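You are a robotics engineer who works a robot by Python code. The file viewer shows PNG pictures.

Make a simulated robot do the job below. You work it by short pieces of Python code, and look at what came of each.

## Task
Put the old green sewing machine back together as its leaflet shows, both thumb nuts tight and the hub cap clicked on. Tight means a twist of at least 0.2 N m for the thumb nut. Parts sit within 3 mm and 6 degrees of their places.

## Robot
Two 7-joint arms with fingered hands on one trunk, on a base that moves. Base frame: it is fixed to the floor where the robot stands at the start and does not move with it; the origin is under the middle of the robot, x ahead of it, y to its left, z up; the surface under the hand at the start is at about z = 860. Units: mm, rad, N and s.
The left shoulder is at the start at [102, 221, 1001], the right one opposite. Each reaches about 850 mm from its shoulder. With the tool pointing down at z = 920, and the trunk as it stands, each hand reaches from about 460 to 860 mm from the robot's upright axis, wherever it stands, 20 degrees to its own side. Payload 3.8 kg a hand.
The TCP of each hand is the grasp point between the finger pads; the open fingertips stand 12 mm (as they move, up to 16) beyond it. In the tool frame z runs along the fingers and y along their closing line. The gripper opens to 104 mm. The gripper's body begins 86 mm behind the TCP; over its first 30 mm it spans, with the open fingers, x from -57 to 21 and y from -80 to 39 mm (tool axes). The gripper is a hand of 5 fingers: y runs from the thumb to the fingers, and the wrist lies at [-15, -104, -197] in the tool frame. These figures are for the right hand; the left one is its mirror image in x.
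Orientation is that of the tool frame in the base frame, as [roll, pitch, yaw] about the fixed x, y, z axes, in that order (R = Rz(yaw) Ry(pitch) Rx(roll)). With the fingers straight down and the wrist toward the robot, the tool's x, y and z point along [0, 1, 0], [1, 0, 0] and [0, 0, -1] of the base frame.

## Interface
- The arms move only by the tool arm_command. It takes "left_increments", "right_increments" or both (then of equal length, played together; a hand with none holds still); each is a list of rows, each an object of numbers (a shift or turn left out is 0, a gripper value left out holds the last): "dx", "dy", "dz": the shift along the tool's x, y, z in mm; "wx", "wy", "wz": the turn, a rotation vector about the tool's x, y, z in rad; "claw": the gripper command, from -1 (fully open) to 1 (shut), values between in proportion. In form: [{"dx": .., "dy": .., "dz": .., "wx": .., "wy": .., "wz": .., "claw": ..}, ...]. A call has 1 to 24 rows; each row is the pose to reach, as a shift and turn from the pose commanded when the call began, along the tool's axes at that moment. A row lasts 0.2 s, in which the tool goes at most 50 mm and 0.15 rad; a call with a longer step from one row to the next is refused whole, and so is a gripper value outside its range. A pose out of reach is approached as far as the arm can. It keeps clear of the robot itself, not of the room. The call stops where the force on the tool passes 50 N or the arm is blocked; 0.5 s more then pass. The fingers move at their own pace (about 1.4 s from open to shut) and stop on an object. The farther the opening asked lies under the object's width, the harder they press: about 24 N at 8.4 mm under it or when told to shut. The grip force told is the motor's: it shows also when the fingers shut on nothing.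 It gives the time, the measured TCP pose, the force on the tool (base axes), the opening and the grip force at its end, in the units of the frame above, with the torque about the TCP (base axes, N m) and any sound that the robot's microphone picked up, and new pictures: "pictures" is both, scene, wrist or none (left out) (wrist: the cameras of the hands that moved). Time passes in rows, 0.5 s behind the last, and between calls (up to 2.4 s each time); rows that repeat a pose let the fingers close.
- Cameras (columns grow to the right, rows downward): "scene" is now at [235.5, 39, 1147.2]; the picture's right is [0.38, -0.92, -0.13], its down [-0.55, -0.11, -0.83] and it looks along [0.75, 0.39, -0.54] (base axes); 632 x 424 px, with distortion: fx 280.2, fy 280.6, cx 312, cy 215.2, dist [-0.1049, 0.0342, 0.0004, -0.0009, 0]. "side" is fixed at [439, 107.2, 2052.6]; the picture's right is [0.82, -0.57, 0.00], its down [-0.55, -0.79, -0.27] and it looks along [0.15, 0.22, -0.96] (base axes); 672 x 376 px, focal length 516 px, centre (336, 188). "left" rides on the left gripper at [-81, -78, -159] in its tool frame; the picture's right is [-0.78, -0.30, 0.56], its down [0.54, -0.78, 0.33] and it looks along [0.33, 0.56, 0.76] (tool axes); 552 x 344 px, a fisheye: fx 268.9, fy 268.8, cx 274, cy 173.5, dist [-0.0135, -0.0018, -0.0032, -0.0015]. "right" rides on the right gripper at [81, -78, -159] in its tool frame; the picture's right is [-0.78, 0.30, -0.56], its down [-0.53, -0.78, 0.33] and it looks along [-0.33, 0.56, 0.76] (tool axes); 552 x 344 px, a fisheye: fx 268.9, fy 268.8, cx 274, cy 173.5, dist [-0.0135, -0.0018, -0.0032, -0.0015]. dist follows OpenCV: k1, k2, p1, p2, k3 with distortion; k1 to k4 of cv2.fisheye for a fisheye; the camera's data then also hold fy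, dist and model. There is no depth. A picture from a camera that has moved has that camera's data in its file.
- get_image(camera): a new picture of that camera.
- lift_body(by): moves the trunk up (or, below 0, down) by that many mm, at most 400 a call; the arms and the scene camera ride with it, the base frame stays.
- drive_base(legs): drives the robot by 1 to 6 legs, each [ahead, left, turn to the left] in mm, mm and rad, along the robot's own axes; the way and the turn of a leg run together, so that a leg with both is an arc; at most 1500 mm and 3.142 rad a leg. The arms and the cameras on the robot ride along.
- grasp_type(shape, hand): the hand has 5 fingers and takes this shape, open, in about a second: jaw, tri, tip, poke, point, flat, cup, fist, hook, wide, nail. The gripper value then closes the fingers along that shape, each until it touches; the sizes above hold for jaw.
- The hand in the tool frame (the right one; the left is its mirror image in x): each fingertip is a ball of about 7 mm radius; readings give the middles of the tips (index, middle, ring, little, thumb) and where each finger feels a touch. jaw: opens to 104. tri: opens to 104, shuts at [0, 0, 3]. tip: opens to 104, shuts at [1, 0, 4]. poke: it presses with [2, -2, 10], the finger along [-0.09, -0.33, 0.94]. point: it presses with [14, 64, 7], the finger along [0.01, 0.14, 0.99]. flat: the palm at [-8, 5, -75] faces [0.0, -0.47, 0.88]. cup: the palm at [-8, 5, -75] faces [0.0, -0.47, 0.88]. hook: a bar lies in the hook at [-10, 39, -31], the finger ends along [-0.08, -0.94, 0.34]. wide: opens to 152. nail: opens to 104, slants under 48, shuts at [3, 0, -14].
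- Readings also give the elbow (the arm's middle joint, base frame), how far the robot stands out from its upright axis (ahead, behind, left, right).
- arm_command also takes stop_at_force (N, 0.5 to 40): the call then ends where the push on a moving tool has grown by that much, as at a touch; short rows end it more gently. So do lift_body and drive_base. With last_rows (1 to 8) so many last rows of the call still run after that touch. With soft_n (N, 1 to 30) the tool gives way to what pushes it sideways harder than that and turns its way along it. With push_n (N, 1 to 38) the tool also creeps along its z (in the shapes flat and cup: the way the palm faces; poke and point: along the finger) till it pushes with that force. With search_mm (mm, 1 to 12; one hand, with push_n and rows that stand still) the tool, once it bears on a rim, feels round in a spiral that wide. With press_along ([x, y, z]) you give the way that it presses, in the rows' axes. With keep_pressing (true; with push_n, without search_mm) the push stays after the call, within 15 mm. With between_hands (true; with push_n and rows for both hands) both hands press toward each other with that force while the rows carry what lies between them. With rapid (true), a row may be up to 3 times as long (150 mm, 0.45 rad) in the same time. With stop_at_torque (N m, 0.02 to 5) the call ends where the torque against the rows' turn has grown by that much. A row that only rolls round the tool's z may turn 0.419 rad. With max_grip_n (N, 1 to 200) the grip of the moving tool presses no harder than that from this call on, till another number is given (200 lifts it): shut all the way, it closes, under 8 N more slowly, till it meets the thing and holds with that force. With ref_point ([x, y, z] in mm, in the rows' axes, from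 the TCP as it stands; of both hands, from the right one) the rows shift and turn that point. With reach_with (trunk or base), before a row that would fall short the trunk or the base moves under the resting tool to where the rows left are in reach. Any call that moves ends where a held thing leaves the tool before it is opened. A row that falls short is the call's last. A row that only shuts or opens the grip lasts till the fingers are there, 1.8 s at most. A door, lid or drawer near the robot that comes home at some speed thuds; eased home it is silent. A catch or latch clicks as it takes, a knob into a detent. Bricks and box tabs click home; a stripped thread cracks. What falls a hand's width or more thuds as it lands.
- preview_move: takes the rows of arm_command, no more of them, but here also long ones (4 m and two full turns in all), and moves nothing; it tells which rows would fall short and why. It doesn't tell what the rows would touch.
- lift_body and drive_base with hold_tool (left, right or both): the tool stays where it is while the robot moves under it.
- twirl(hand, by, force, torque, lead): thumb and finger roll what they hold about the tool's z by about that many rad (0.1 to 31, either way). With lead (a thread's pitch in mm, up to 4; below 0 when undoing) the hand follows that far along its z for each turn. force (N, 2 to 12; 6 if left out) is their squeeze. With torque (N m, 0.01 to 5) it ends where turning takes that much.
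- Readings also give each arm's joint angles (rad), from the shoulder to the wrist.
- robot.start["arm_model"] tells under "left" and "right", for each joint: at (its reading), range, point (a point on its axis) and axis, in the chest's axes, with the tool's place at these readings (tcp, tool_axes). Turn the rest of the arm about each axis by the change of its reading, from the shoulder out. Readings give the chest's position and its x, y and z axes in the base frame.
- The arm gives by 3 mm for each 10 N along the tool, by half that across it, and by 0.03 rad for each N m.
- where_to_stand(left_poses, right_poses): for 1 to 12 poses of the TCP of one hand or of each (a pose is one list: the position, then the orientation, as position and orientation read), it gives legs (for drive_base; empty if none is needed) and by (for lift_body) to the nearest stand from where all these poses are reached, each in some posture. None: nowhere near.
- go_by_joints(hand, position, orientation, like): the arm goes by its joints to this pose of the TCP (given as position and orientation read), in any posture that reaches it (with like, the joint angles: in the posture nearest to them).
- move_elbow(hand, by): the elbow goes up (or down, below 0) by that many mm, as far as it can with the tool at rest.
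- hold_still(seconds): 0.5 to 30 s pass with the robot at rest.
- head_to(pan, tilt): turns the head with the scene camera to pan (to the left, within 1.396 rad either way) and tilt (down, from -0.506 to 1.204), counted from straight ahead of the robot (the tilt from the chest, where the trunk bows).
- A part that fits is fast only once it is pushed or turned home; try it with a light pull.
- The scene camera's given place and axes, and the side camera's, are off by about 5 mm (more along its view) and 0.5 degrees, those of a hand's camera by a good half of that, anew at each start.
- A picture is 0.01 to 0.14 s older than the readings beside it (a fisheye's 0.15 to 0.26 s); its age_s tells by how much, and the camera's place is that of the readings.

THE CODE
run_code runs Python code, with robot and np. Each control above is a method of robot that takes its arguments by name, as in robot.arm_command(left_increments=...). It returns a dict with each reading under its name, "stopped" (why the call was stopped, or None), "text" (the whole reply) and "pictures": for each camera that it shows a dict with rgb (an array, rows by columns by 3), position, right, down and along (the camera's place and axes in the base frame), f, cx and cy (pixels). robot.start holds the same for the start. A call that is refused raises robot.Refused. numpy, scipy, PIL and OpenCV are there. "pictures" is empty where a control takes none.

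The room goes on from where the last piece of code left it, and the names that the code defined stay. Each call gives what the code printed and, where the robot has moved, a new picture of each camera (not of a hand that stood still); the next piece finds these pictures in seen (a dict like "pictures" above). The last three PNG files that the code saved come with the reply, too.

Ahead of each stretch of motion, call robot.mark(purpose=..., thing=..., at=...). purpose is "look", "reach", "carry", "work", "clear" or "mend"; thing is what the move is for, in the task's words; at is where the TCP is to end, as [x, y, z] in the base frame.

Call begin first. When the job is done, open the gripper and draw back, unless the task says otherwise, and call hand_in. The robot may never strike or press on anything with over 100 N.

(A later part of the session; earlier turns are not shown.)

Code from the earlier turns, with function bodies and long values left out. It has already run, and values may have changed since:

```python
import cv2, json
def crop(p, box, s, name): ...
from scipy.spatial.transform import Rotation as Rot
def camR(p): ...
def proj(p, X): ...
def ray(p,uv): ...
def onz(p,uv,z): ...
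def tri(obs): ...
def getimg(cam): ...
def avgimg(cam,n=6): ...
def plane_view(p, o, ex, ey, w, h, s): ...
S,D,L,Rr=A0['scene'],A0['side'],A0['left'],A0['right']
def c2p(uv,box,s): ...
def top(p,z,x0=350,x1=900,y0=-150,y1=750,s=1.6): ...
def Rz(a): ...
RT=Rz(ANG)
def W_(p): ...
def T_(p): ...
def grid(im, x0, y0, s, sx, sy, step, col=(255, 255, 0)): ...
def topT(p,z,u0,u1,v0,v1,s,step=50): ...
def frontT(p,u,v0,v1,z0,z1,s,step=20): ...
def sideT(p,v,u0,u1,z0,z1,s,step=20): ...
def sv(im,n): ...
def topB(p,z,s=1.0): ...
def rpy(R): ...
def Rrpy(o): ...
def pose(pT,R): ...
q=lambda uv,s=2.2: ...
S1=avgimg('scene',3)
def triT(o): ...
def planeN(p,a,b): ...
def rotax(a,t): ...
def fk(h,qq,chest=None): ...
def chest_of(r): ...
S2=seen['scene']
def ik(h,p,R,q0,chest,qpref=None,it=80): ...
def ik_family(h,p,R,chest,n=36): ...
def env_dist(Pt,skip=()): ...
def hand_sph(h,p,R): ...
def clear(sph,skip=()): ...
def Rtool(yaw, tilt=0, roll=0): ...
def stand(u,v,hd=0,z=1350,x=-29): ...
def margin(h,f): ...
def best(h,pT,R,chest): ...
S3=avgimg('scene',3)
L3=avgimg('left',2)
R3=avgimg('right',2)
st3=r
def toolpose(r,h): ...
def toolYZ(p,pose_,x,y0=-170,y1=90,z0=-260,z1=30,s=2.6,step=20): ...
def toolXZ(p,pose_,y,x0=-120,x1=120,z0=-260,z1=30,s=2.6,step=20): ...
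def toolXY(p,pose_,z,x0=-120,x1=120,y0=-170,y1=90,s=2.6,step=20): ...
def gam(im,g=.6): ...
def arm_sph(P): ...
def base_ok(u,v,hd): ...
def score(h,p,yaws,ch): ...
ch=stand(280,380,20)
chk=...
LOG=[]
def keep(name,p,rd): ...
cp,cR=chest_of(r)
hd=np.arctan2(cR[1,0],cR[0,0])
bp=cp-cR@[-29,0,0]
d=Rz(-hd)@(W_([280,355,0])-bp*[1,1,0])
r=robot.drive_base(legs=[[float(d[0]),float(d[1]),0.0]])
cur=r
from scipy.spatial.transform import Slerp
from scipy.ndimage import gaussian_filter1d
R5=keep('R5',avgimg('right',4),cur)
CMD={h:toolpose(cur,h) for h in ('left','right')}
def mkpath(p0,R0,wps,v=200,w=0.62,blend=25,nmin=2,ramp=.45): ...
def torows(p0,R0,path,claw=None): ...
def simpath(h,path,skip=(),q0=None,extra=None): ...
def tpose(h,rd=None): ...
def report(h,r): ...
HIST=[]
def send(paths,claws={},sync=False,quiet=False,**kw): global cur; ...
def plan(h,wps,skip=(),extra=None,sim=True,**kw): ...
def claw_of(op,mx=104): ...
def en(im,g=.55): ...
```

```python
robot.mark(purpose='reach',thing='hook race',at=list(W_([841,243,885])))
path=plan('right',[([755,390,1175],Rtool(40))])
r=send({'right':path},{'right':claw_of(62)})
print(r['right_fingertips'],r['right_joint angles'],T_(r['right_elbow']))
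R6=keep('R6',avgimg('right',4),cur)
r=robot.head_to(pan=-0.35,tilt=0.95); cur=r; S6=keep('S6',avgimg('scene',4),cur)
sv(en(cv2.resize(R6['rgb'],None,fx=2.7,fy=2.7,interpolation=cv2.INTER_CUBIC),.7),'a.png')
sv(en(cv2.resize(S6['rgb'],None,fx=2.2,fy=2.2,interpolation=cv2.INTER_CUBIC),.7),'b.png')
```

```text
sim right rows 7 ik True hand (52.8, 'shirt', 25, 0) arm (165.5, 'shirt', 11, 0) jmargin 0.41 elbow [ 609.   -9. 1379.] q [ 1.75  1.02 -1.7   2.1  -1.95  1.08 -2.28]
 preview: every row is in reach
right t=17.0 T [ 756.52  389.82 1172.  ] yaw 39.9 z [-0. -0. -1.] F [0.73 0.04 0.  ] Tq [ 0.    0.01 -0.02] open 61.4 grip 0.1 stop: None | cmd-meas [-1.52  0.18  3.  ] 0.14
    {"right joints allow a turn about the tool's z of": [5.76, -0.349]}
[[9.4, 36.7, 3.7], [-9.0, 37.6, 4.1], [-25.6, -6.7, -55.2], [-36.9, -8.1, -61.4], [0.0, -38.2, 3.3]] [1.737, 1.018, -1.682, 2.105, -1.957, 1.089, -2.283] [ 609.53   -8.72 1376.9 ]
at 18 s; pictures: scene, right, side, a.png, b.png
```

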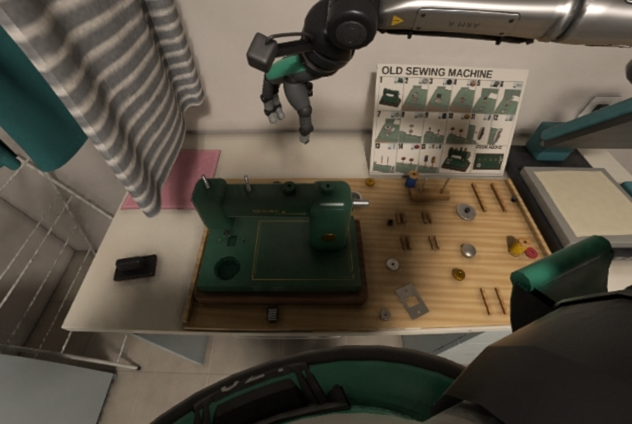

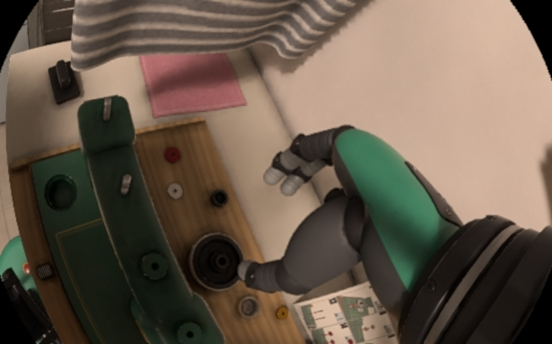

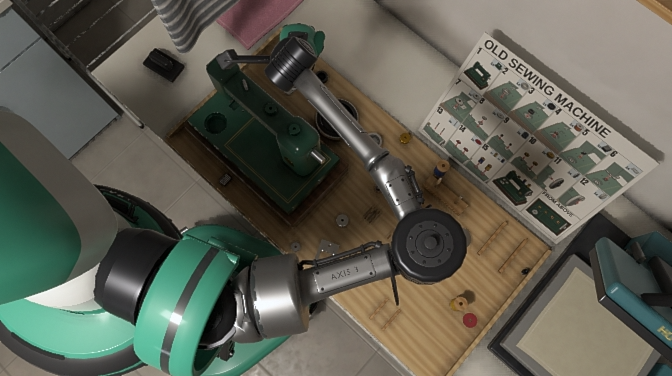

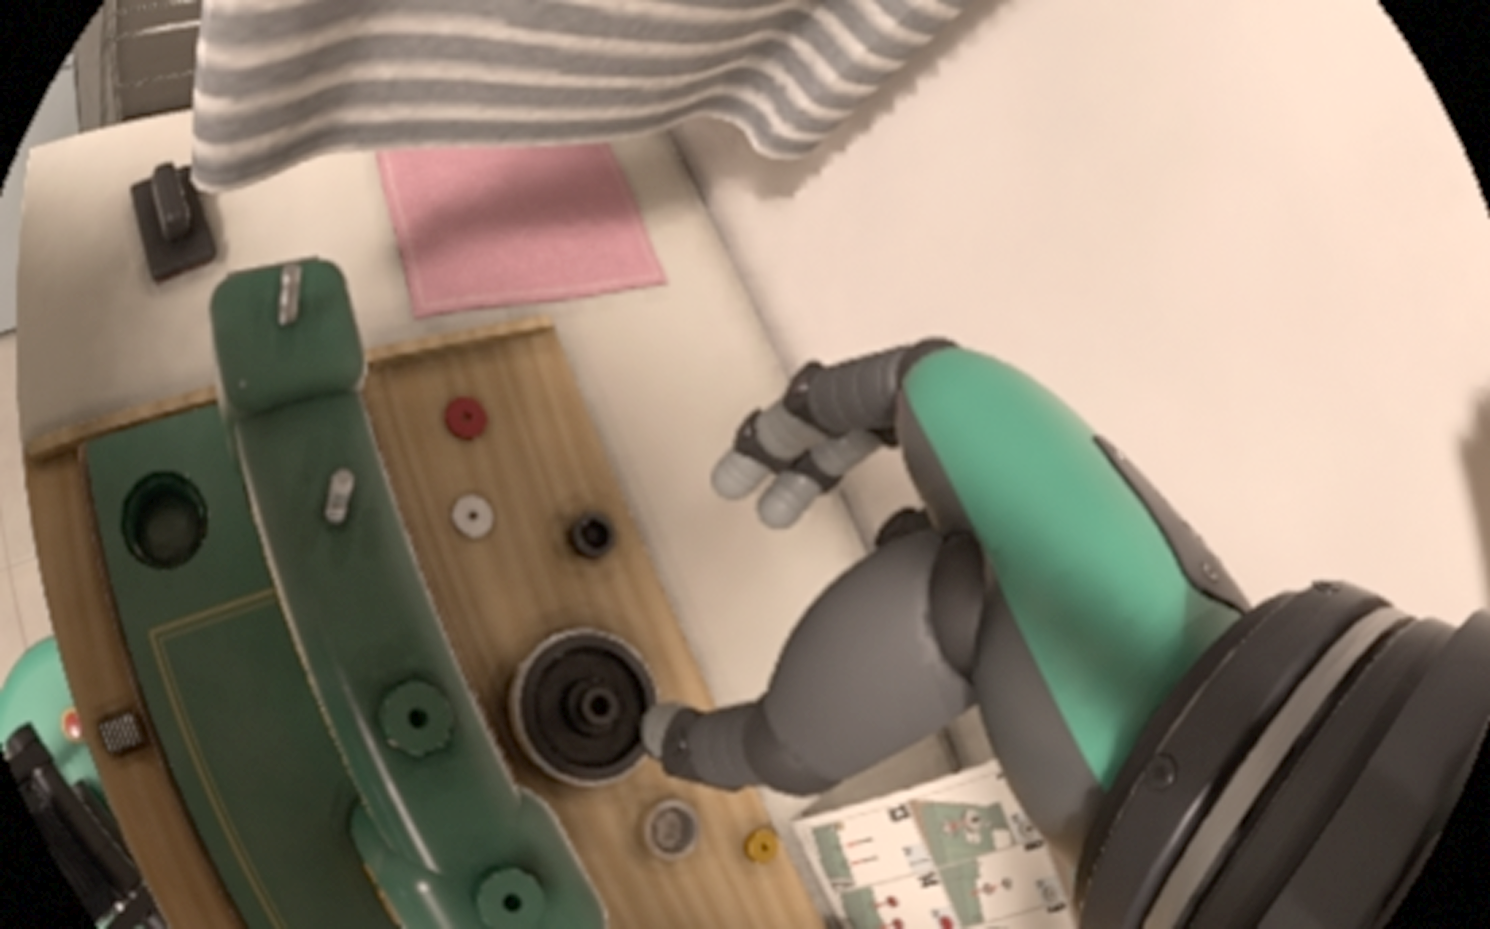

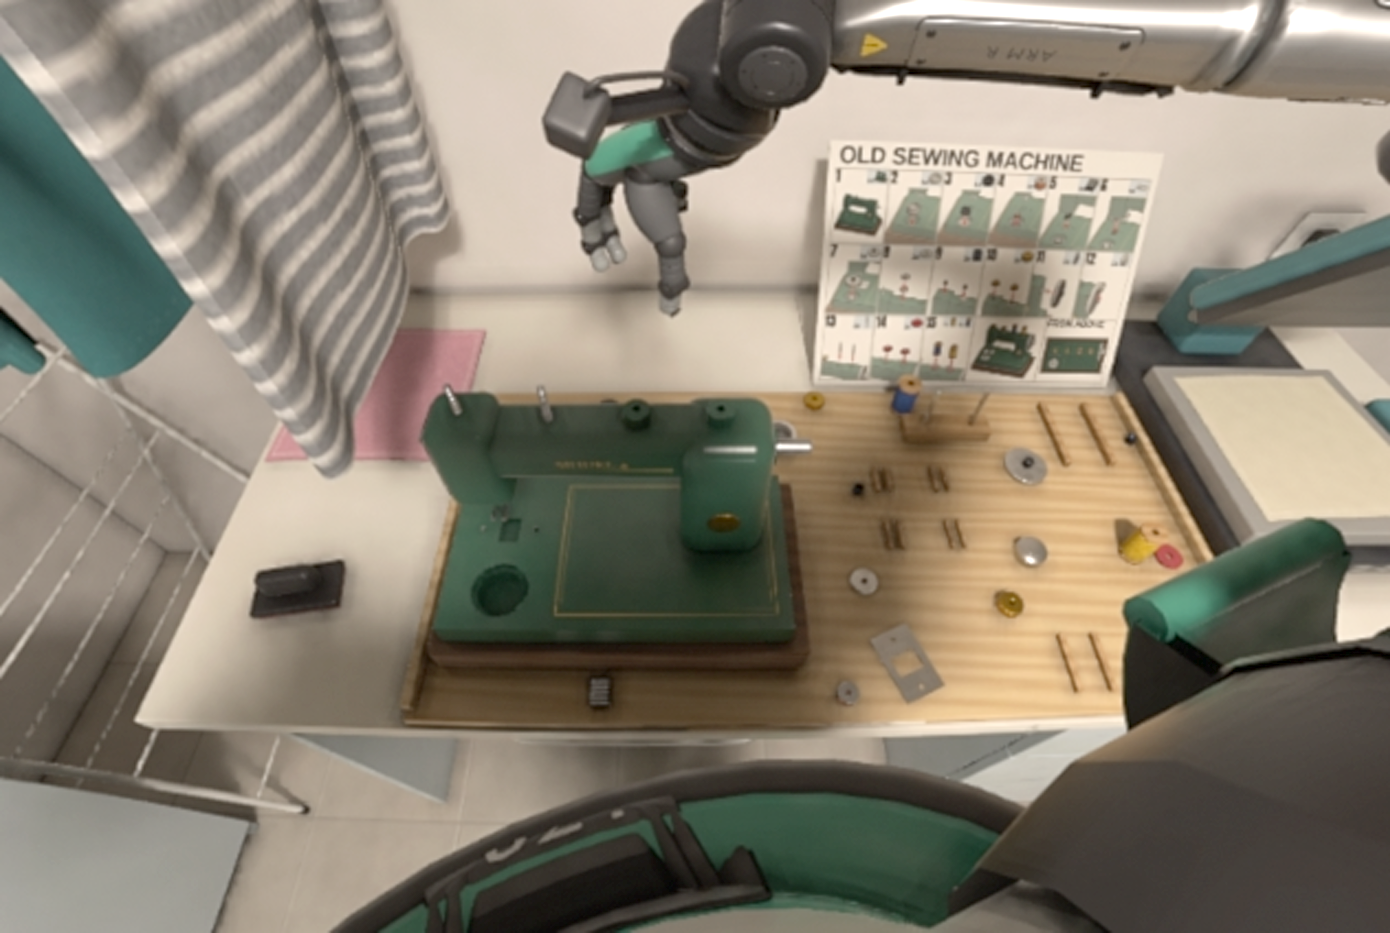

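```python
report('right',cur)
for yw in (10,45,60):
    print(yw); path=plan('right',[([841,243,1100],Rtool(yw)),([841,243,885],Rtool(yw))])
```

```text
right t=18.5 T [ 756.66  389.99 1172.2 ] yaw 39.9 z [-0. -0. -1.] F [ 0.05 -0.22 -1.1 ] Tq [ 0.02 -0.01  0.02] open 61.4 grip 0.1 stop: None | cmd-meas [-1.66  0.01  2.8 ] 0.18
10
 sim right rows 13 ik True hand (6.4, 'pillar', 25, 10) arm (51.0, 'shaft', 11, 12) jmargin 0.18 elbow [ 600.  -13. 1280.] q [ 1.23  1.01 -1.93  1.65 -2.68  0.72 -1.62]
 preview: every row is in reach
45
 sim right rows 13 ik True hand (14.0, 'shaft', 25, 11) arm (107.2, 'shaft', 11, 12) jmargin 0.03 elbow [ 593.  -24. 1285.] q [ 1.24  1.06 -1.93  1.52 -1.96  0.28 -2.83]
 preview: every row is in reach
60
 sim right rows 13 ik False hand (19.5, 'wheel', 15, 12) arm (110.1, 'shaft', 11, 11) jmargin 0.01 elbow [ 630.   23. 1334.] q [ 1.62  0.86 -2.56  1.41 -2.85 -0.17 -1.82]
 preview: right hand would fall short: row 5, 6, 7, 8, 9, 10, 11, 12, 13 (row 5: joint 7 at its end (1 is at the shoulder); short by 20.0 mm and 0.035 rad; another posture of the arm reaches the last pose; with reach_with the robot looks for a place from which the rows are in reach)
at 18 s; pictures: scene, side
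```

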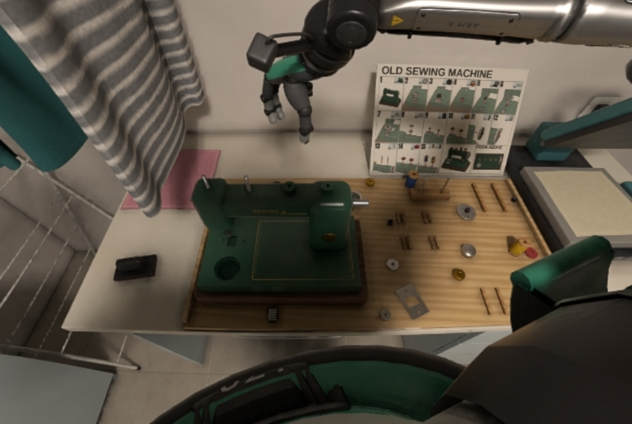

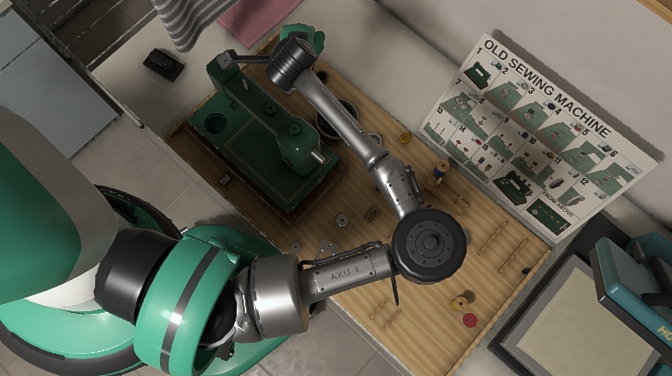

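```python
def fam(h,pT,R,nat=True):
    ch=chest_of(cur)
    for f in sorted(ik_family(h,W_(pT),R,ch,24),key=lambda f:f[2]):
        if nat and abs(f[6])>1.9: continue
        P=fk(h,f,ch)[2]; el=ch[1].T@(P[3]-ch[0]); sg=1 if h=='left' else -1
        if el[1]*sg<170 and el[0]<220: continue
        print('   ',f,'elbow',T_(P[3]).round(),clear(arm_sph(P))[:2])
for nm,p,yw in [('race',[841,243,885],50),('well',[602,527,945],-10),('case',[880,452,880],60),('disc',[802,493,865],120)]:
    print(nm); fam('right',p,Rtool(yw))
```

```text
race
    [ 1.62  0.89 -2.5   1.48  2.02 -0.04 -0.31] elbow [ 625.   14. 1334.] (115.3, 'shaft')
    [ 1.38  1.02 -2.12  1.48  1.53 -0.2  -0.03] elbow [ 604.  -14. 1300.] (115.3, 'shaft')
    [ 1.02  1.08 -1.63  1.48  1.39 -0.37 -0.09] elbow [ 580.  -31. 1262.] (114.3, 'shaft')
    [ 0.65  1.04 -1.12  1.48  1.27 -0.53 -0.18] elbow [ 554.  -35. 1221.] (112.4, 'shaft')
    [ 0.39  0.92 -0.71  1.48  1.15 -0.69 -0.28] elbow [ 528.  -27. 1180.] (109.6, 'shaft')
    [ 0.24  0.77 -0.41  1.48  1.03 -0.84 -0.39] elbow [ 504.   -6. 1143.] (106.1, 'shaft')
    [ 0.17  0.59 -0.18  1.48  0.9  -0.97 -0.51] elbow [ 484.   25. 1112.] (100.6, 'shaft')
    [ 0.15  0.4   0.01  1.48  0.77 -1.1  -0.64] elbow [ 468.   65. 1088.] (92.1, 'shaft')
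    [ 0.17  0.22  0.19  1.48  0.62 -1.21 -0.78] elbow [ 459.  110. 1074.] (78.6, 'shaft')
    [ 0.22  0.04  0.37  1.48  0.47 -1.29 -0.93] elbow [ 456.  159. 1070.] (62.2, 'shaft')
    [ 0.3  -0.13  0.55  1.48  0.31 -1.36 -1.09] elbow [ 461.  207. 1078.] (42.0, 'shaft')
    [ 1.52 -0.3   2.33  1.48  2.32  1.05  0.95] elbow [ 609.  309. 1313.] (67.6, 'pillar')
    [ 1.64 -0.16  2.55  1.48  2.18  0.92  0.82] elbow [ 629.  278. 1344.] (85.9, 'pillar')
well
    [ 1.82 -0.28 -2.39  1.71 -1.87  1.2  -0.52] elbow [ 586.  337. 1394.] (118.6, 'head')
    [ 1.66 -0.14 -2.26  1.71 -2.03  1.37 -0.59] elbow [ 613.  307. 1355.] (112.0, 'head')
    [ 1.49 -0.02 -2.11  1.71 -2.2   1.53 -0.69] elbow [ 626.  278. 1310.] (103.4, 'stud2')
    [ 1.31  0.07 -1.95  1.71 -2.39  1.67 -0.81] elbow [ 626.  251. 1261.] (88.1, 'pillar')
    [ 1.11  0.13 -1.77  1.71 -2.6   1.78 -0.96] elbow [ 612.  230. 1212.] (61.5, 'pillar')
    [ 0.9   0.15 -1.58  1.71 -2.83  1.86 -1.14] elbow [ 585.  214. 1166.] (42.9, 'pillar')
    [ 0.69  0.13 -1.39  1.71  0.07 -1.9   1.81] elbow [ 547.  205. 1126.] (59.9, 'pillar')
    [ 0.49  0.08 -1.21  1.71 -0.17 -1.89  1.62] elbow [ 501.  204. 1095.] (98.6, 'pillar')
    [ 0.3  -0.01 -1.04  1.71 -0.41 -1.83  1.43] elbow [ 449.  211. 1075.] (122.8, 'bed')
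    [ 0.3  -0.01 -1.04  1.71  2.73  1.83 -1.71] elbow [ 449.  211. 1075.] (122.8, 'bed')
case
    [ 1.43  0.29 -2.38  0.89  2.66 -0.24 -0.76] elbow [ 650.  186. 1286.] (58.2, 'pillar')
    [ 1.33  0.36 -2.12  0.89  2.15 -0.32 -0.47] elbow [ 646.  167. 1266.] (51.4, 'pillar')
    [ 1.21  0.41 -1.84  0.89  1.8  -0.41 -0.35] elbow [ 639.  153. 1243.] (43.4, 'pillar')
    [ 1.08  0.42 -1.55  0.89  1.54 -0.52 -0.33] elbow [ 628.  146. 1218.] (34.4, 'pillar')
    [ 0.95  0.41 -1.27  0.89  1.32 -0.63 -0.36] elbow [ 614.  145. 1194.] (24.7, 'pillar')
    [ 0.84  0.35 -0.99  0.89  1.13 -0.73 -0.41] elbow [ 599.  152. 1172.] (14.5, 'pillar')
    [ 0.74  0.28 -0.73  0.89  0.94 -0.82 -0.49] elbow [ 583.  164. 1153.] (1.8, 'pillar')
    [ 0.67  0.18 -0.48  0.89  0.77 -0.9  -0.58] elbow [ 567.  182. 1138.] (-10.6, 'pillar')
    [ 0.63  0.07 -0.24  0.89  0.59 -0.97 -0.69] elbow [ 552.  204. 1130.] (-24.0, 'pillar')
    [ 0.62 -0.05 -0.01  0.89  0.41 -1.02 -0.8 ] elbow [ 540.  229. 1128.] (-39.0, 'pillar')
    [ 0.63 -0.17  0.23  0.89  0.23 -1.05 -0.92] elbow [ 531.  256. 1132.] (-41.2, 'pillar')
    [ 0.67 -0.28  0.47  0.89  0.05 -1.07 -1.04] elbow [ 526.  281. 1142.] (-35.0, 'pillar')
    [ 0.74 -0.38  0.72  0.89 -0.13 -1.06 -1.16] elbow [ 525.  304. 1158.] (-31.1, 'boss2')
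    [ 1.45 -0.37  2.45  0.89 -1.21 -0.69 -1.76] elbow [ 593.  326. 1292.] (42.9, 'pillar')
    [ 1.45 -0.37  2.45  0.89  1.93  0.69  1.38] elbow [ 593.  326. 1292.] (43.0, 'pillar')
disc
at 18 s; pictures: none, as the robot has not moved
```

```python
def simjoint(h,q1,n=21):
    ch=chest_of(cur); q0=np.array(cur[h+'_joint angles']); p0=fk(h,q0,ch)[0]; p1=fk(h,q1,ch)[0]; wh=(1e9,);wa=(1e9,);dev=0;zm=1e9
    for s in np.linspace(0,1,n):
        t,R,P,_=fk(h,q0+(q1-q0)*s,ch); wh=min(wh,clear(hand_sph(h,t,R))+(round(s,2),)); wa=min(wa,clear(arm_sph(P))+(round(s,2),))
        e=(p1-p0)/np.linalg.norm(p1-p0); dev=max(dev,np.linalg.norm(t-p0-e*np.clip((t-p0)@e,0,np.linalg.norm(p1-p0)))); zm=min(zm,t[2])
    print('joint path hand',wh,'arm',wa,'dev %.0f zmin %.0f'%(dev,zm))
pT=[841,235,1110]; Rg=Rtool(50)
fam('right',pT,Rg)
qq,ok=ik('right',W_(pT),Rg,[1.3,1.1,-1.6,1.9,1.2,-0.9,0.3],chest_of(cur)); print(qq,ok); simjoint('right',qq)
pth=mkpath(W_(pT),Rg,[(W_([841,243,885]),Rg)]); q2=simpath('right',pth,q0=qq)
pth=mkpath(W_([841,243,885]),Rg,[(W_([820,225,930]),Rg),(W_([790,200,1160]),Rtool(35)),(W_([590,350,1170]),Rtool(10)),(W_([585,520,1030]),Rtool(-10)),(W_([602,527,960]),Rtool(-10))]); q3=simpath('right',pth,q0=q2)
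```

```text
[ 1.79  1.34 -1.93  1.85  1.6  -0.77 -0.03] elbow [ 550.  -79. 1359.] (239.7, 'lid')
    [ 0.89  1.3  -0.92  1.85  1.43 -0.96 -0.05] elbow [ 544.  -78. 1300.] (223.4, 'lid')
    [ 0.51  1.13 -0.41  1.85  1.28 -1.16 -0.09] elbow [ 538.  -63. 1243.] (229.0, 'lid')
    [ 0.39  0.92 -0.16  1.85  1.14 -1.34 -0.17] elbow [ 533.  -32. 1192.] (226.1, 'pillar')
    [ 0.36  0.7  -0.    1.85  0.98 -1.51 -0.26] elbow [ 530.   10. 1150.] (201.6, 'shaft')
    [-0.57  2.37  0.05  1.85  2.75 -0.25 -0.71] elbow [ 565.    8. 1510.] (236.9, 'rack')
    [ 0.38  0.48  0.13  1.85  0.8  -1.67 -0.39] elbow [ 527.   62. 1121.] (166.3, 'shaft')
    [-0.62  2.16  0.23  1.85  2.12 -0.39 -0.23] elbow [ 561.  -34. 1468.] (238.7, 'rack')
    [ 0.43  0.26  0.26  1.85  0.61 -1.79 -0.54] elbow [ 526.  119. 1106.] (126.3, 'shaft')
    [ 0.5   0.06  0.39  1.85  0.39 -1.89 -0.72] elbow [ 527.  179. 1106.] (89.9, 'shaft')
    [-0.79  1.95  0.53  1.85  1.8  -0.57 -0.07] elbow [ 555.  -64. 1417.] (241.0, 'rack')
    [ 0.6  -0.14  0.54  1.85  0.15 -1.94 -0.92] elbow [ 529.  236. 1122.] (58.5, 'pillar')
    [ 0.73 -0.32  0.71  1.85 -0.1  -1.94 -1.13] elbow [ 532.  288. 1152.] (52.8, 'pillar')
    [ 2.26 -0.26  2.49  1.85  1.73  1.    1.1 ] elbow [ 568.  285. 1512.] (236.0, 'pillar')
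[ 1.4   1.35 -1.49  1.85  1.53 -0.85 -0.03] True
joint path hand (84.3, 'stud2', 24, np.float64(0.1)) arm (222.6, 'pillar', 11, np.float64(0.55)) dev 222 zmin 1110
 sim right rows 8 ik True hand (17.9, 'shaft', 25, 7) arm (114.4, 'shaft', 11, 7) jmargin 0.67 elbow [ 582.  -30. 1266.] q [ 1.06  1.07 -1.68  1.48  1.41 -0.35 -0.08]
 sim right rows 23 ik False hand (0.8, 'head', 14, 22) arm (90.9, 'pillar', 6, 22) jmargin 0.01 elbow [ 627.  245. 1257.] q [ 1.29  0.1  -1.89  1.74  0.73 -1.72  2.29]
at 18 s; pictures: none, as the robot has not moved
```

```python
for pT,yw,q0_ in [([841,235,1170],50,[1.3,1.1,-1.6,1.9,1.2,-0.9,0.3]),([841,240,1170],50,[.9,1.2,-.9,1.9,1.2,-0.9,0.]),([841,240,1150],50,[.6,1.1,-.5,1.9,1.2,-1.1,0.])]:
    qq,ok=ik('right',W_(pT),Rtool(yw),q0_,chest_of(cur)); print(qq,ok); simjoint('right',qq)
pT=[841,240,1170]; Rg=Rtool(50)
qq,ok=ik('right',W_(pT),Rg,[.9,1.2,-.9,1.9,1.2,-0.9,0.],chest_of(cur))
try:
    r=robot.go_by_joints(hand='right',position=list(map(float,W_(pT))),orientation=list(map(float,rpy(Rg))),like=list(map(float,qq)))
    cur=r; CMD['right']=(W_(pT),Rg); report('right',r); print(r['right_joint angles'],T_(r['right_elbow']))
except robot.Refused as e: print('refused',e)
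```

```text
[ 1.5   1.35 -1.43  1.85  1.59 -0.99 -0.03] True
joint path hand (89.2, 'boss1', 24, np.float64(0.05)) arm (227.5, 'rack', 11, np.float64(1.0)) dev 261 zmin 1170
[ 0.98  1.28 -0.84  1.85  1.47 -1.12 -0.02] True
joint path hand (89.9, 'stud2', 24, np.float64(0.05)) arm (221.9, 'lid', 3, np.float64(0.85)) dev 282 zmin 1170
[ 0.65  1.15 -0.47  1.86  1.33 -1.22 -0.05] True
joint path hand (87.9, 'stud2', 24, np.float64(0.05)) arm (221.3, 'lid', 3, np.float64(0.8)) dev 296 zmin 1150
right t=23.0 T [ 840.14  239.75 1169.6 ] yaw 49.8 z [-0.  0. -1.] F [ 0.16 -0.65 -0.2 ] Tq [0.03 0.   0.01] open 61.5 grip 0.1 stop: None | cmd-meas [0.86 0.25 0.4 ] 0.29
[0.984, 1.279, -0.841, 1.854, 1.473, -1.121, -0.017] [ 552.08  -72.88 1306.3 ]
at 23 s; pictures: scene, right, side
```

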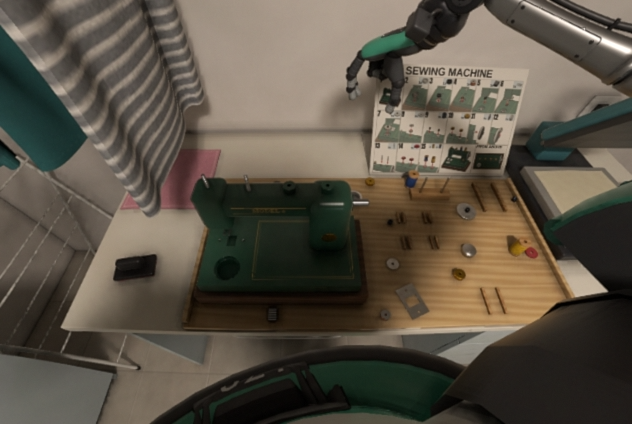

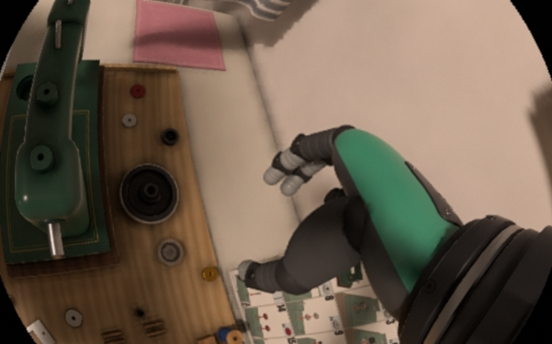

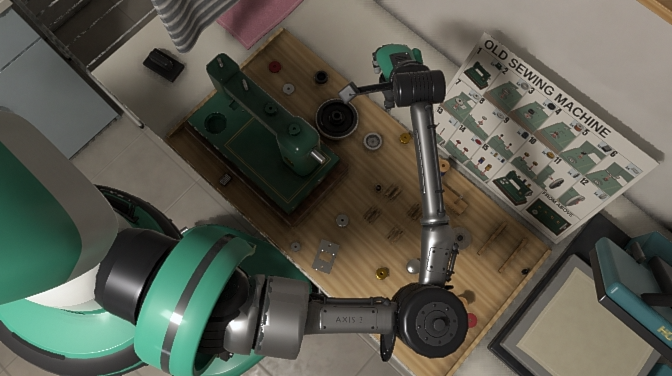

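```python
R7=keep('R7',avgimg('right',4),cur)
path=plan('right',[([841,243,1010],Rtool(50))]); r=send({'right':path})
R8=keep('R8',avgimg('right',4),cur)
path=plan('right',[([841,243,925],Rtool(50))]); r=send({'right':path})
R9=keep('R9',avgimg('right',4),cur)
def show(p,n,s=2.7,g=.7): sv(en(cv2.resize(p['rgb'],None,fx=s,fy=s,interpolation=cv2.INTER_CUBIC),g),n)
show(R7,'a.png');show(R8,'b.png');show(R9,'c.png')
for n_,p_,r_ in LOG:
    if n_[0] in 'RL':
        h='right' if n_[0]=='R' else 'left'; t_,R_=toolpose(r_,h); print(n_,R_.T@(p_['position']-t_),(camR(p_)@R_).round(4).ravel().tolist())
```

```text
sim right rows 7 ik True hand (74.7, 'pillar', 25, 6) arm (167.9, 'pillar', 11, 6) jmargin 0.66 elbow [ 548.  -66. 1267.] q [ 0.75  1.21 -0.99  1.75  1.3  -0.77 -0.06]
 preview: every row is in reach
right t=24.8 T [ 841.2   242.18 1008.3 ] yaw 49.8 z [-0.  0. -1.] F [0.75 0.14 0.2 ] Tq [-0.02 -0.01  0.  ] open 61.5 grip 0.1 stop: None | cmd-meas [-0.2   0.82  1.7 ] 0.21
    {"right joints allow a turn about the tool's z of": [2.967, -2.793]}
 sim right rows 5 ik True hand (24.9, 'shaft', 25, 4) arm (123.8, 'shaft', 11, 4) jmargin 0.77 elbow [ 549.  -48. 1232.] q [ 0.64  1.1  -1.03  1.59  1.25 -0.62 -0.13]
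 preview: every row is in reach
right t=26.2 T [840.26 244.34 924.8 ] yaw 49.8 z [-0.  0. -1.] F [ 0.2  -0.04  0.7 ] Tq [ 0.02 -0.   -0.02] open 61.5 grip 0.0 stop: None | cmd-meas [ 0.74 -1.34  0.2 ] 0.21
    {"right joints allow a turn about the tool's z of": [3.491, -1.745]}
L0 [ -82.12  -78.46 -161.21] [-0.7763, -0.2977, 0.5556, 0.5355, -0.7766, 0.332, 0.3326, 0.5552, 0.7623]
R0 [  80.26  -79.39 -160.33] [-0.7763, 0.2962, -0.5564, -0.5349, -0.7764, 0.3331, -0.3335, 0.5563, 0.7613]
L3 [ -82.22  -77.66 -160.71] [-0.7763, -0.2978, 0.5555, 0.5354, -0.7767, 0.3319, 0.3326, 0.5551, 0.7625]
R3 [  80.96  -78.69 -158.73] [-0.7762, 0.2974, -0.5559, -0.5348, -0.7776, 0.3309, -0.334, 0.554, 0.7626]
R4 [  81.54  -80.44 -158.22] [-0.7765, 0.297, -0.5557, -0.5351, -0.7766, 0.3325, -0.3328, 0.5557, 0.7619]
R5 [  80.83  -77.98 -158.71] [-0.7757, 0.2965, -0.5571, -0.535, -0.7771, 0.3314, -0.3347, 0.5551, 0.7614]
L5 [ -80.11  -78.73 -159.54] [-0.7744, -0.2972, 0.5585, 0.5362, -0.7769, 0.3301, 0.3358, 0.5552, 0.761]
R6 [  83.19  -78.91 -160.59] [-0.7762, 0.2968, -0.5561, -0.5354, -0.7762, 0.3331, -0.3329, 0.5562, 0.7614]
R7 [  81.3  -78.  -159.9] [-0.7764, 0.2958, -0.5565, -0.535, -0.7762, 0.3336, -0.3332, 0.5568, 0.7608]
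R8 [  81.4   -77.75 -160.09] [-0.7754, 0.2975, -0.5569, -0.537, -0.7748, 0.3336, -0.3323, 0.5577, 0.7606]
R9 [  79.85  -79.65 -158.69] [-0.7765, 0.2977, -0.5553, -0.5358, -0.7759, 0.3331, -0.3317, 0.5562, 0.7619]
at 26 s; pictures: scene, right, side, a.png, b.png, c.png
```

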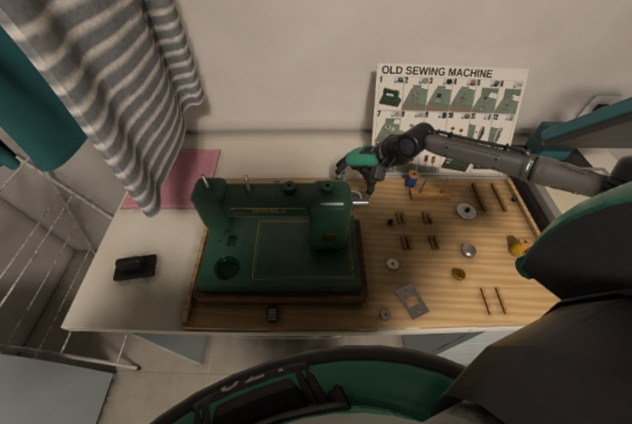

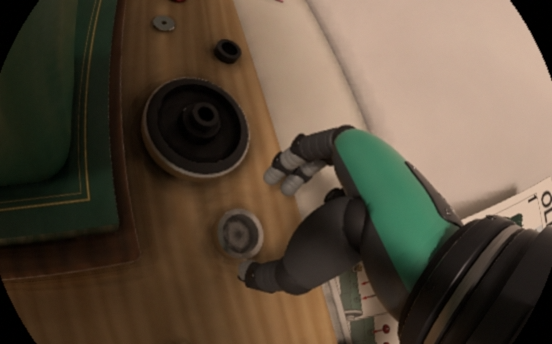

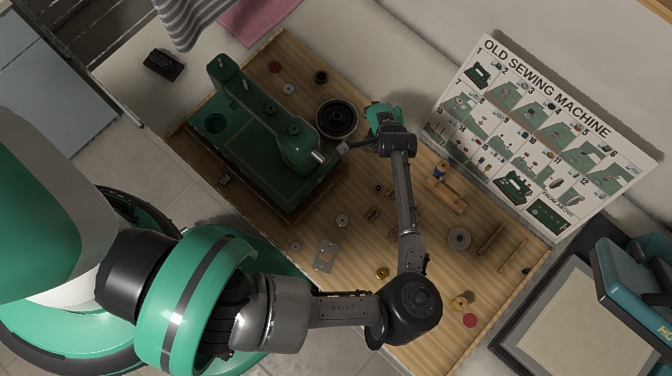

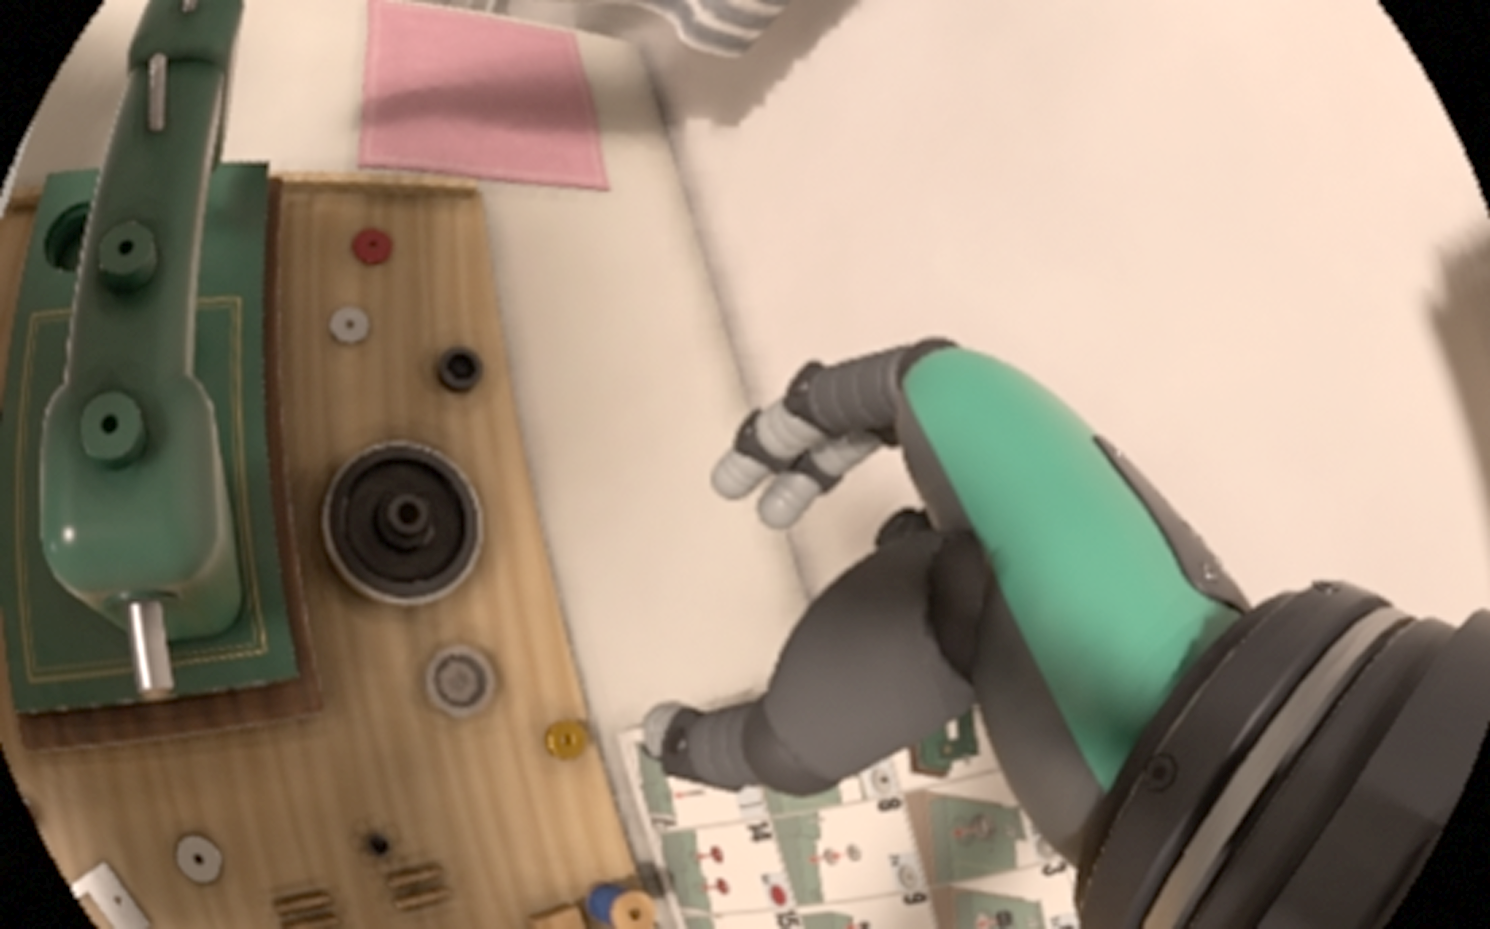

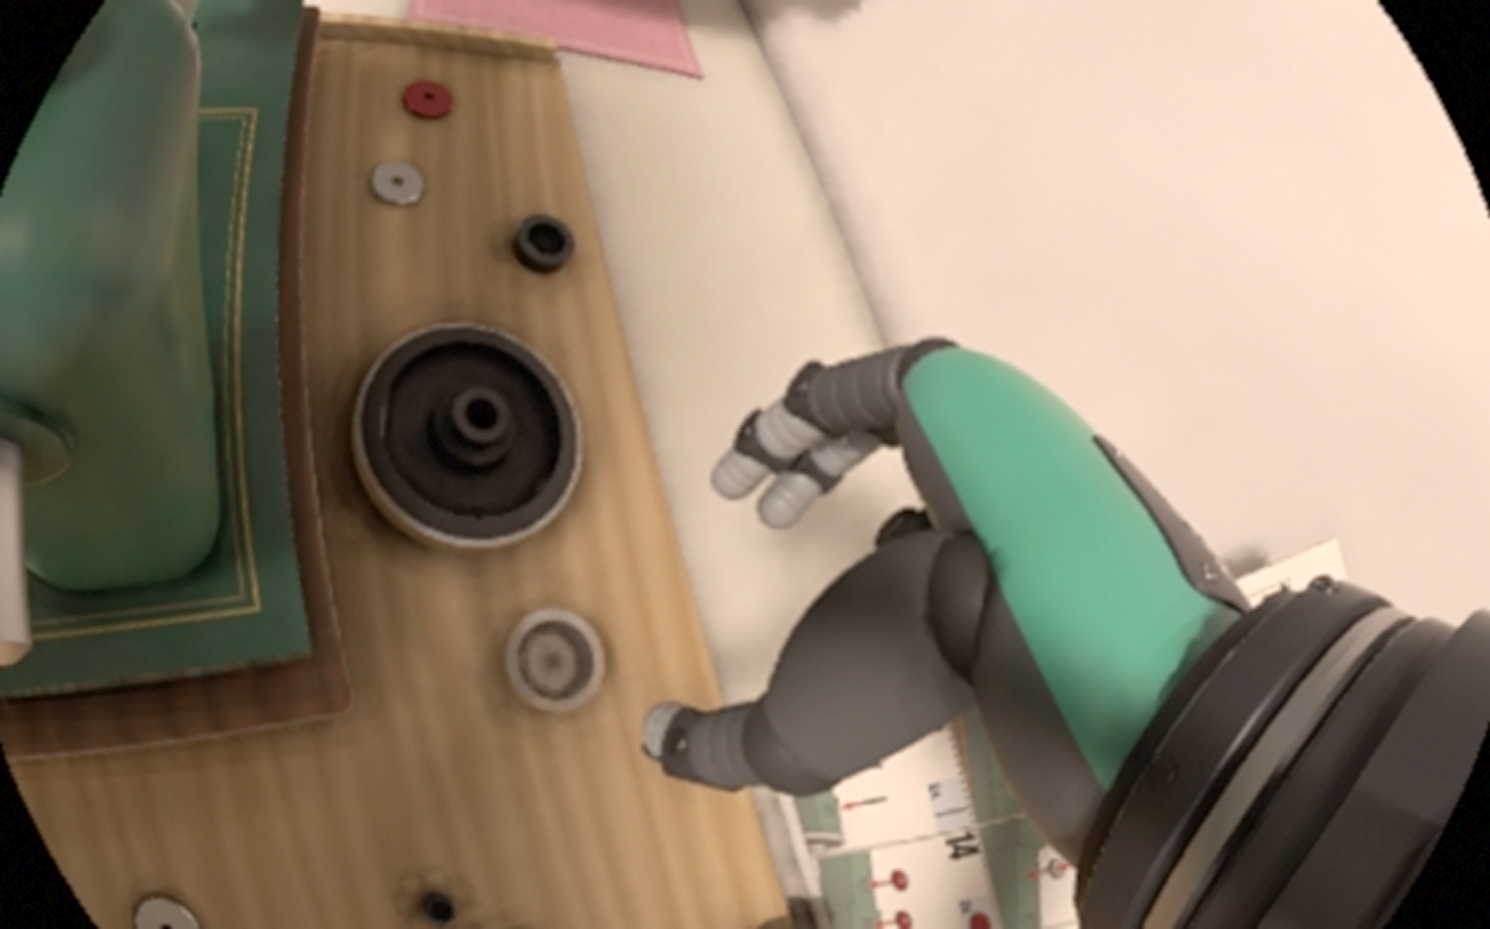

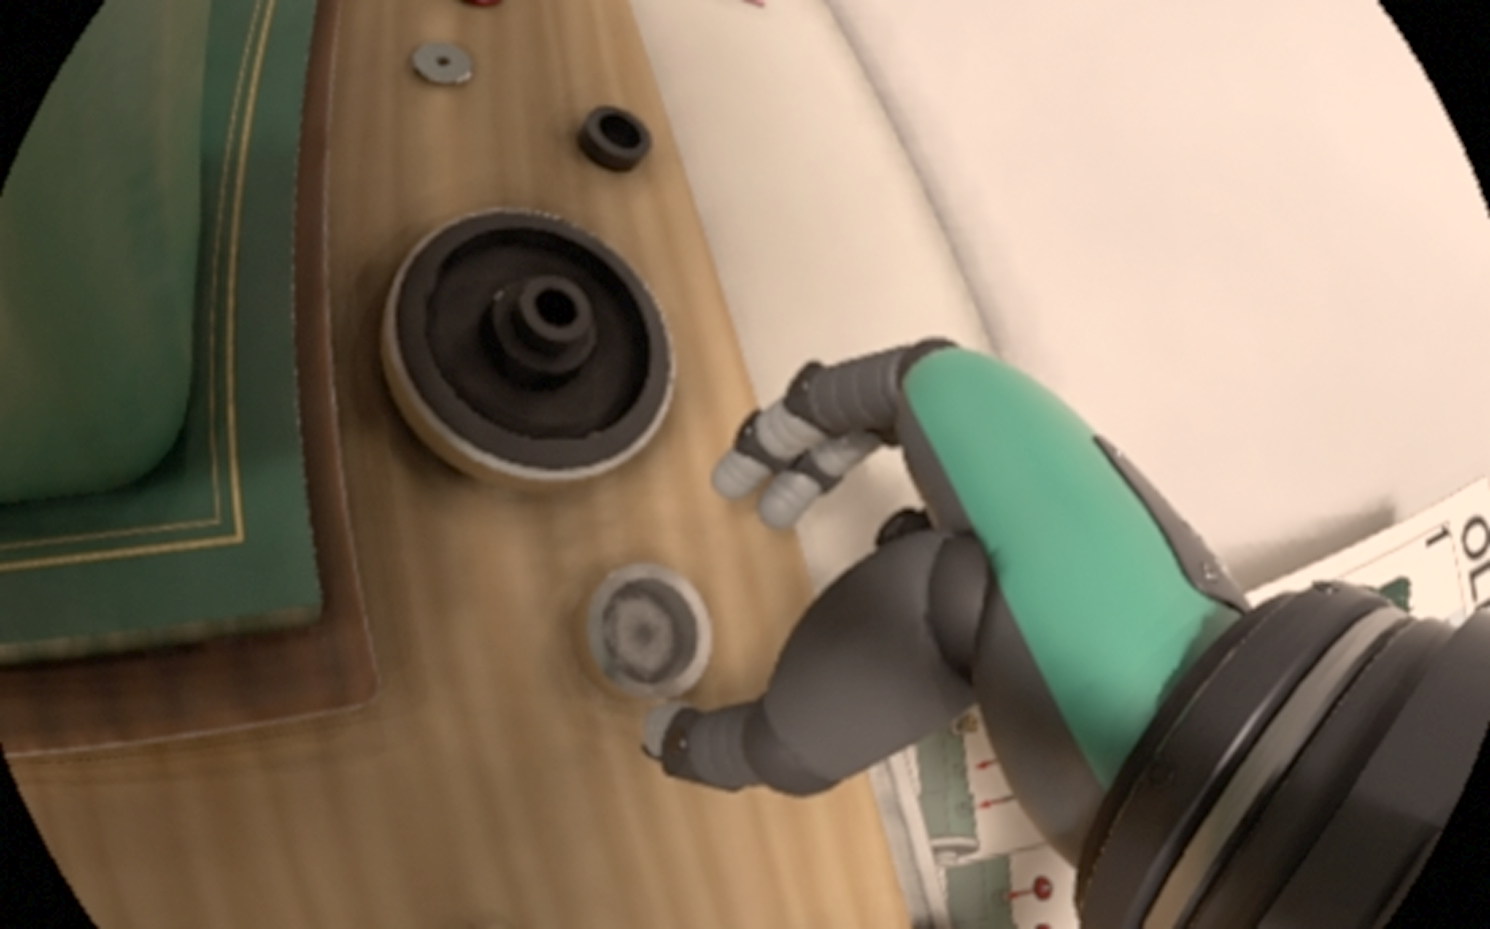

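```python
MT={'right':np.array([81.1,-78.5,-159.5]),'left':np.array([-81.1,-78.5,-159.5])}
def orth(M): U,_,Vt=np.linalg.svd(M); return U@Vt
MR={'right':orth(np.array([-0.7761,0.2969,-0.5561,-0.5354,-0.7764,0.3327,-0.3332,0.5559,0.7615]).reshape(3,3))}
MR['left']=orth(np.array([-0.7761,-0.2969,0.5561,0.5354,-0.7764,0.3327,0.3332,0.5559,0.7615]).reshape(3,3))
def cam2tool(p,h): R=camR(p).T@MR[h]; return np.array(p['position'])-R@MT[h],R
for n_,p_,r_ in LOG:
    if n_[0]=='R':
        t_,R_=cam2tool(p_,'right'); f=fk('right',r_['right_joint angles'],chest_of(r_))
        print(n_,'cam',T_(t_),(RT.T@R_)[:2,2]*1000,'read',T_(r_['right_position']),(RT.T@toolpose(r_,'right')[1])[:2,2]*1000,'fk',T_(f[0]),(RT.T@f[1])[:2,2]*1000, 'chest',T_(r_['chest position']))
for i in range(3):
    g=robot.get_image(camera='right'); print(g['pictures']['right']['position'],g['pictures']['right']['along'].round(4).tolist(), list(g.keys()))
```

```text
R0 cam [ 458.75  -87.24 1258.87] [ 0.98 -1.29] read [ 459.75  -86.55 1258.  ] [ 0.36 -1.11] fk [ 460.06  -86.11 1257.56] [-0.39  1.19] chest [  63.13  -13.73 1013.5 ]
R3 cam [ 459.46  -85.96 1257.3 ] [-1.86 -1.06] read [ 460.12  -85.82 1258.2 ] [ 0.36 -1.11] fk [ 459.45  -85.64 1257.51] [ 0.35 -0.37] chest [ -28.05    6.99 1349.7 ]
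R4 cam [ 548.37  384.36 1256.75] [-0.97 -2.99] read [ 550.43  384.57 1258.1 ] [-0.46 -3.37] fk [ 549.75  384.33 1257.14] [ 0.29 -0.94] chest [  89.23  198.56 1349.4 ]
R5 cam [ 710.73  529.05 1257.67] [ 1.71 -1.89] read [ 710.21  529.45 1258.4 ] [ 1.84 -0.39] fk [ 710.09  529.23 1259.1 ] [ 2.05 -0.96] chest [ 250.25  342.55 1350.6 ]
R6 cam [ 754.88  391.23 1173.11] [-1.75  0.12] read [ 756.52  389.82 1172.  ] [-1.86 -0.26] fk [ 755.93  390.95 1173.79] [0.11 1.54] chest [ 251.95  343.71 1349.3 ]
R7 cam [ 840.43  240.38 1170.11] [-1.17  3.45] read [ 840.14  239.75 1169.6 ] [-1.91  2.39] fk [ 840.77  240.12 1169.93] [-3.55  2.97] chest [ 252.54  343.16 1349.  ]
R8 cam [ 841.64  243.31 1009.04] [-0.63  1.78] read [ 841.2   242.18 1008.3 ] [-1.91  0.84] fk [ 841.25  243.18 1009.65] [-2.95  4.09] chest [ 252.47  343.28 1349.  ]
R9 cam [840.32 242.87 923.91] [-2.81  1.45] read [840.26 244.34 924.8 ] [-1.91  0.84] fk [840.61 243.47 924.46] [-2.08  2.07] chest [ 252.35  343.21 1349.  ]
[ 658.   390.4 1083.7] [0.5487, 0.3418, -0.7629] ['stopped', 'text', 'taken', 'pictures']
[ 658.   390.4 1083.7] [0.5487, 0.3418, -0.7629] ['stopped', 'text', 'taken', 'pictures']
[ 658.   390.4 1083.7] [0.5487, 0.3418, -0.7629] ['stopped', 'text', 'taken', 'pictures']
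at 26 s; pictures: none, as the robot has not moved
```

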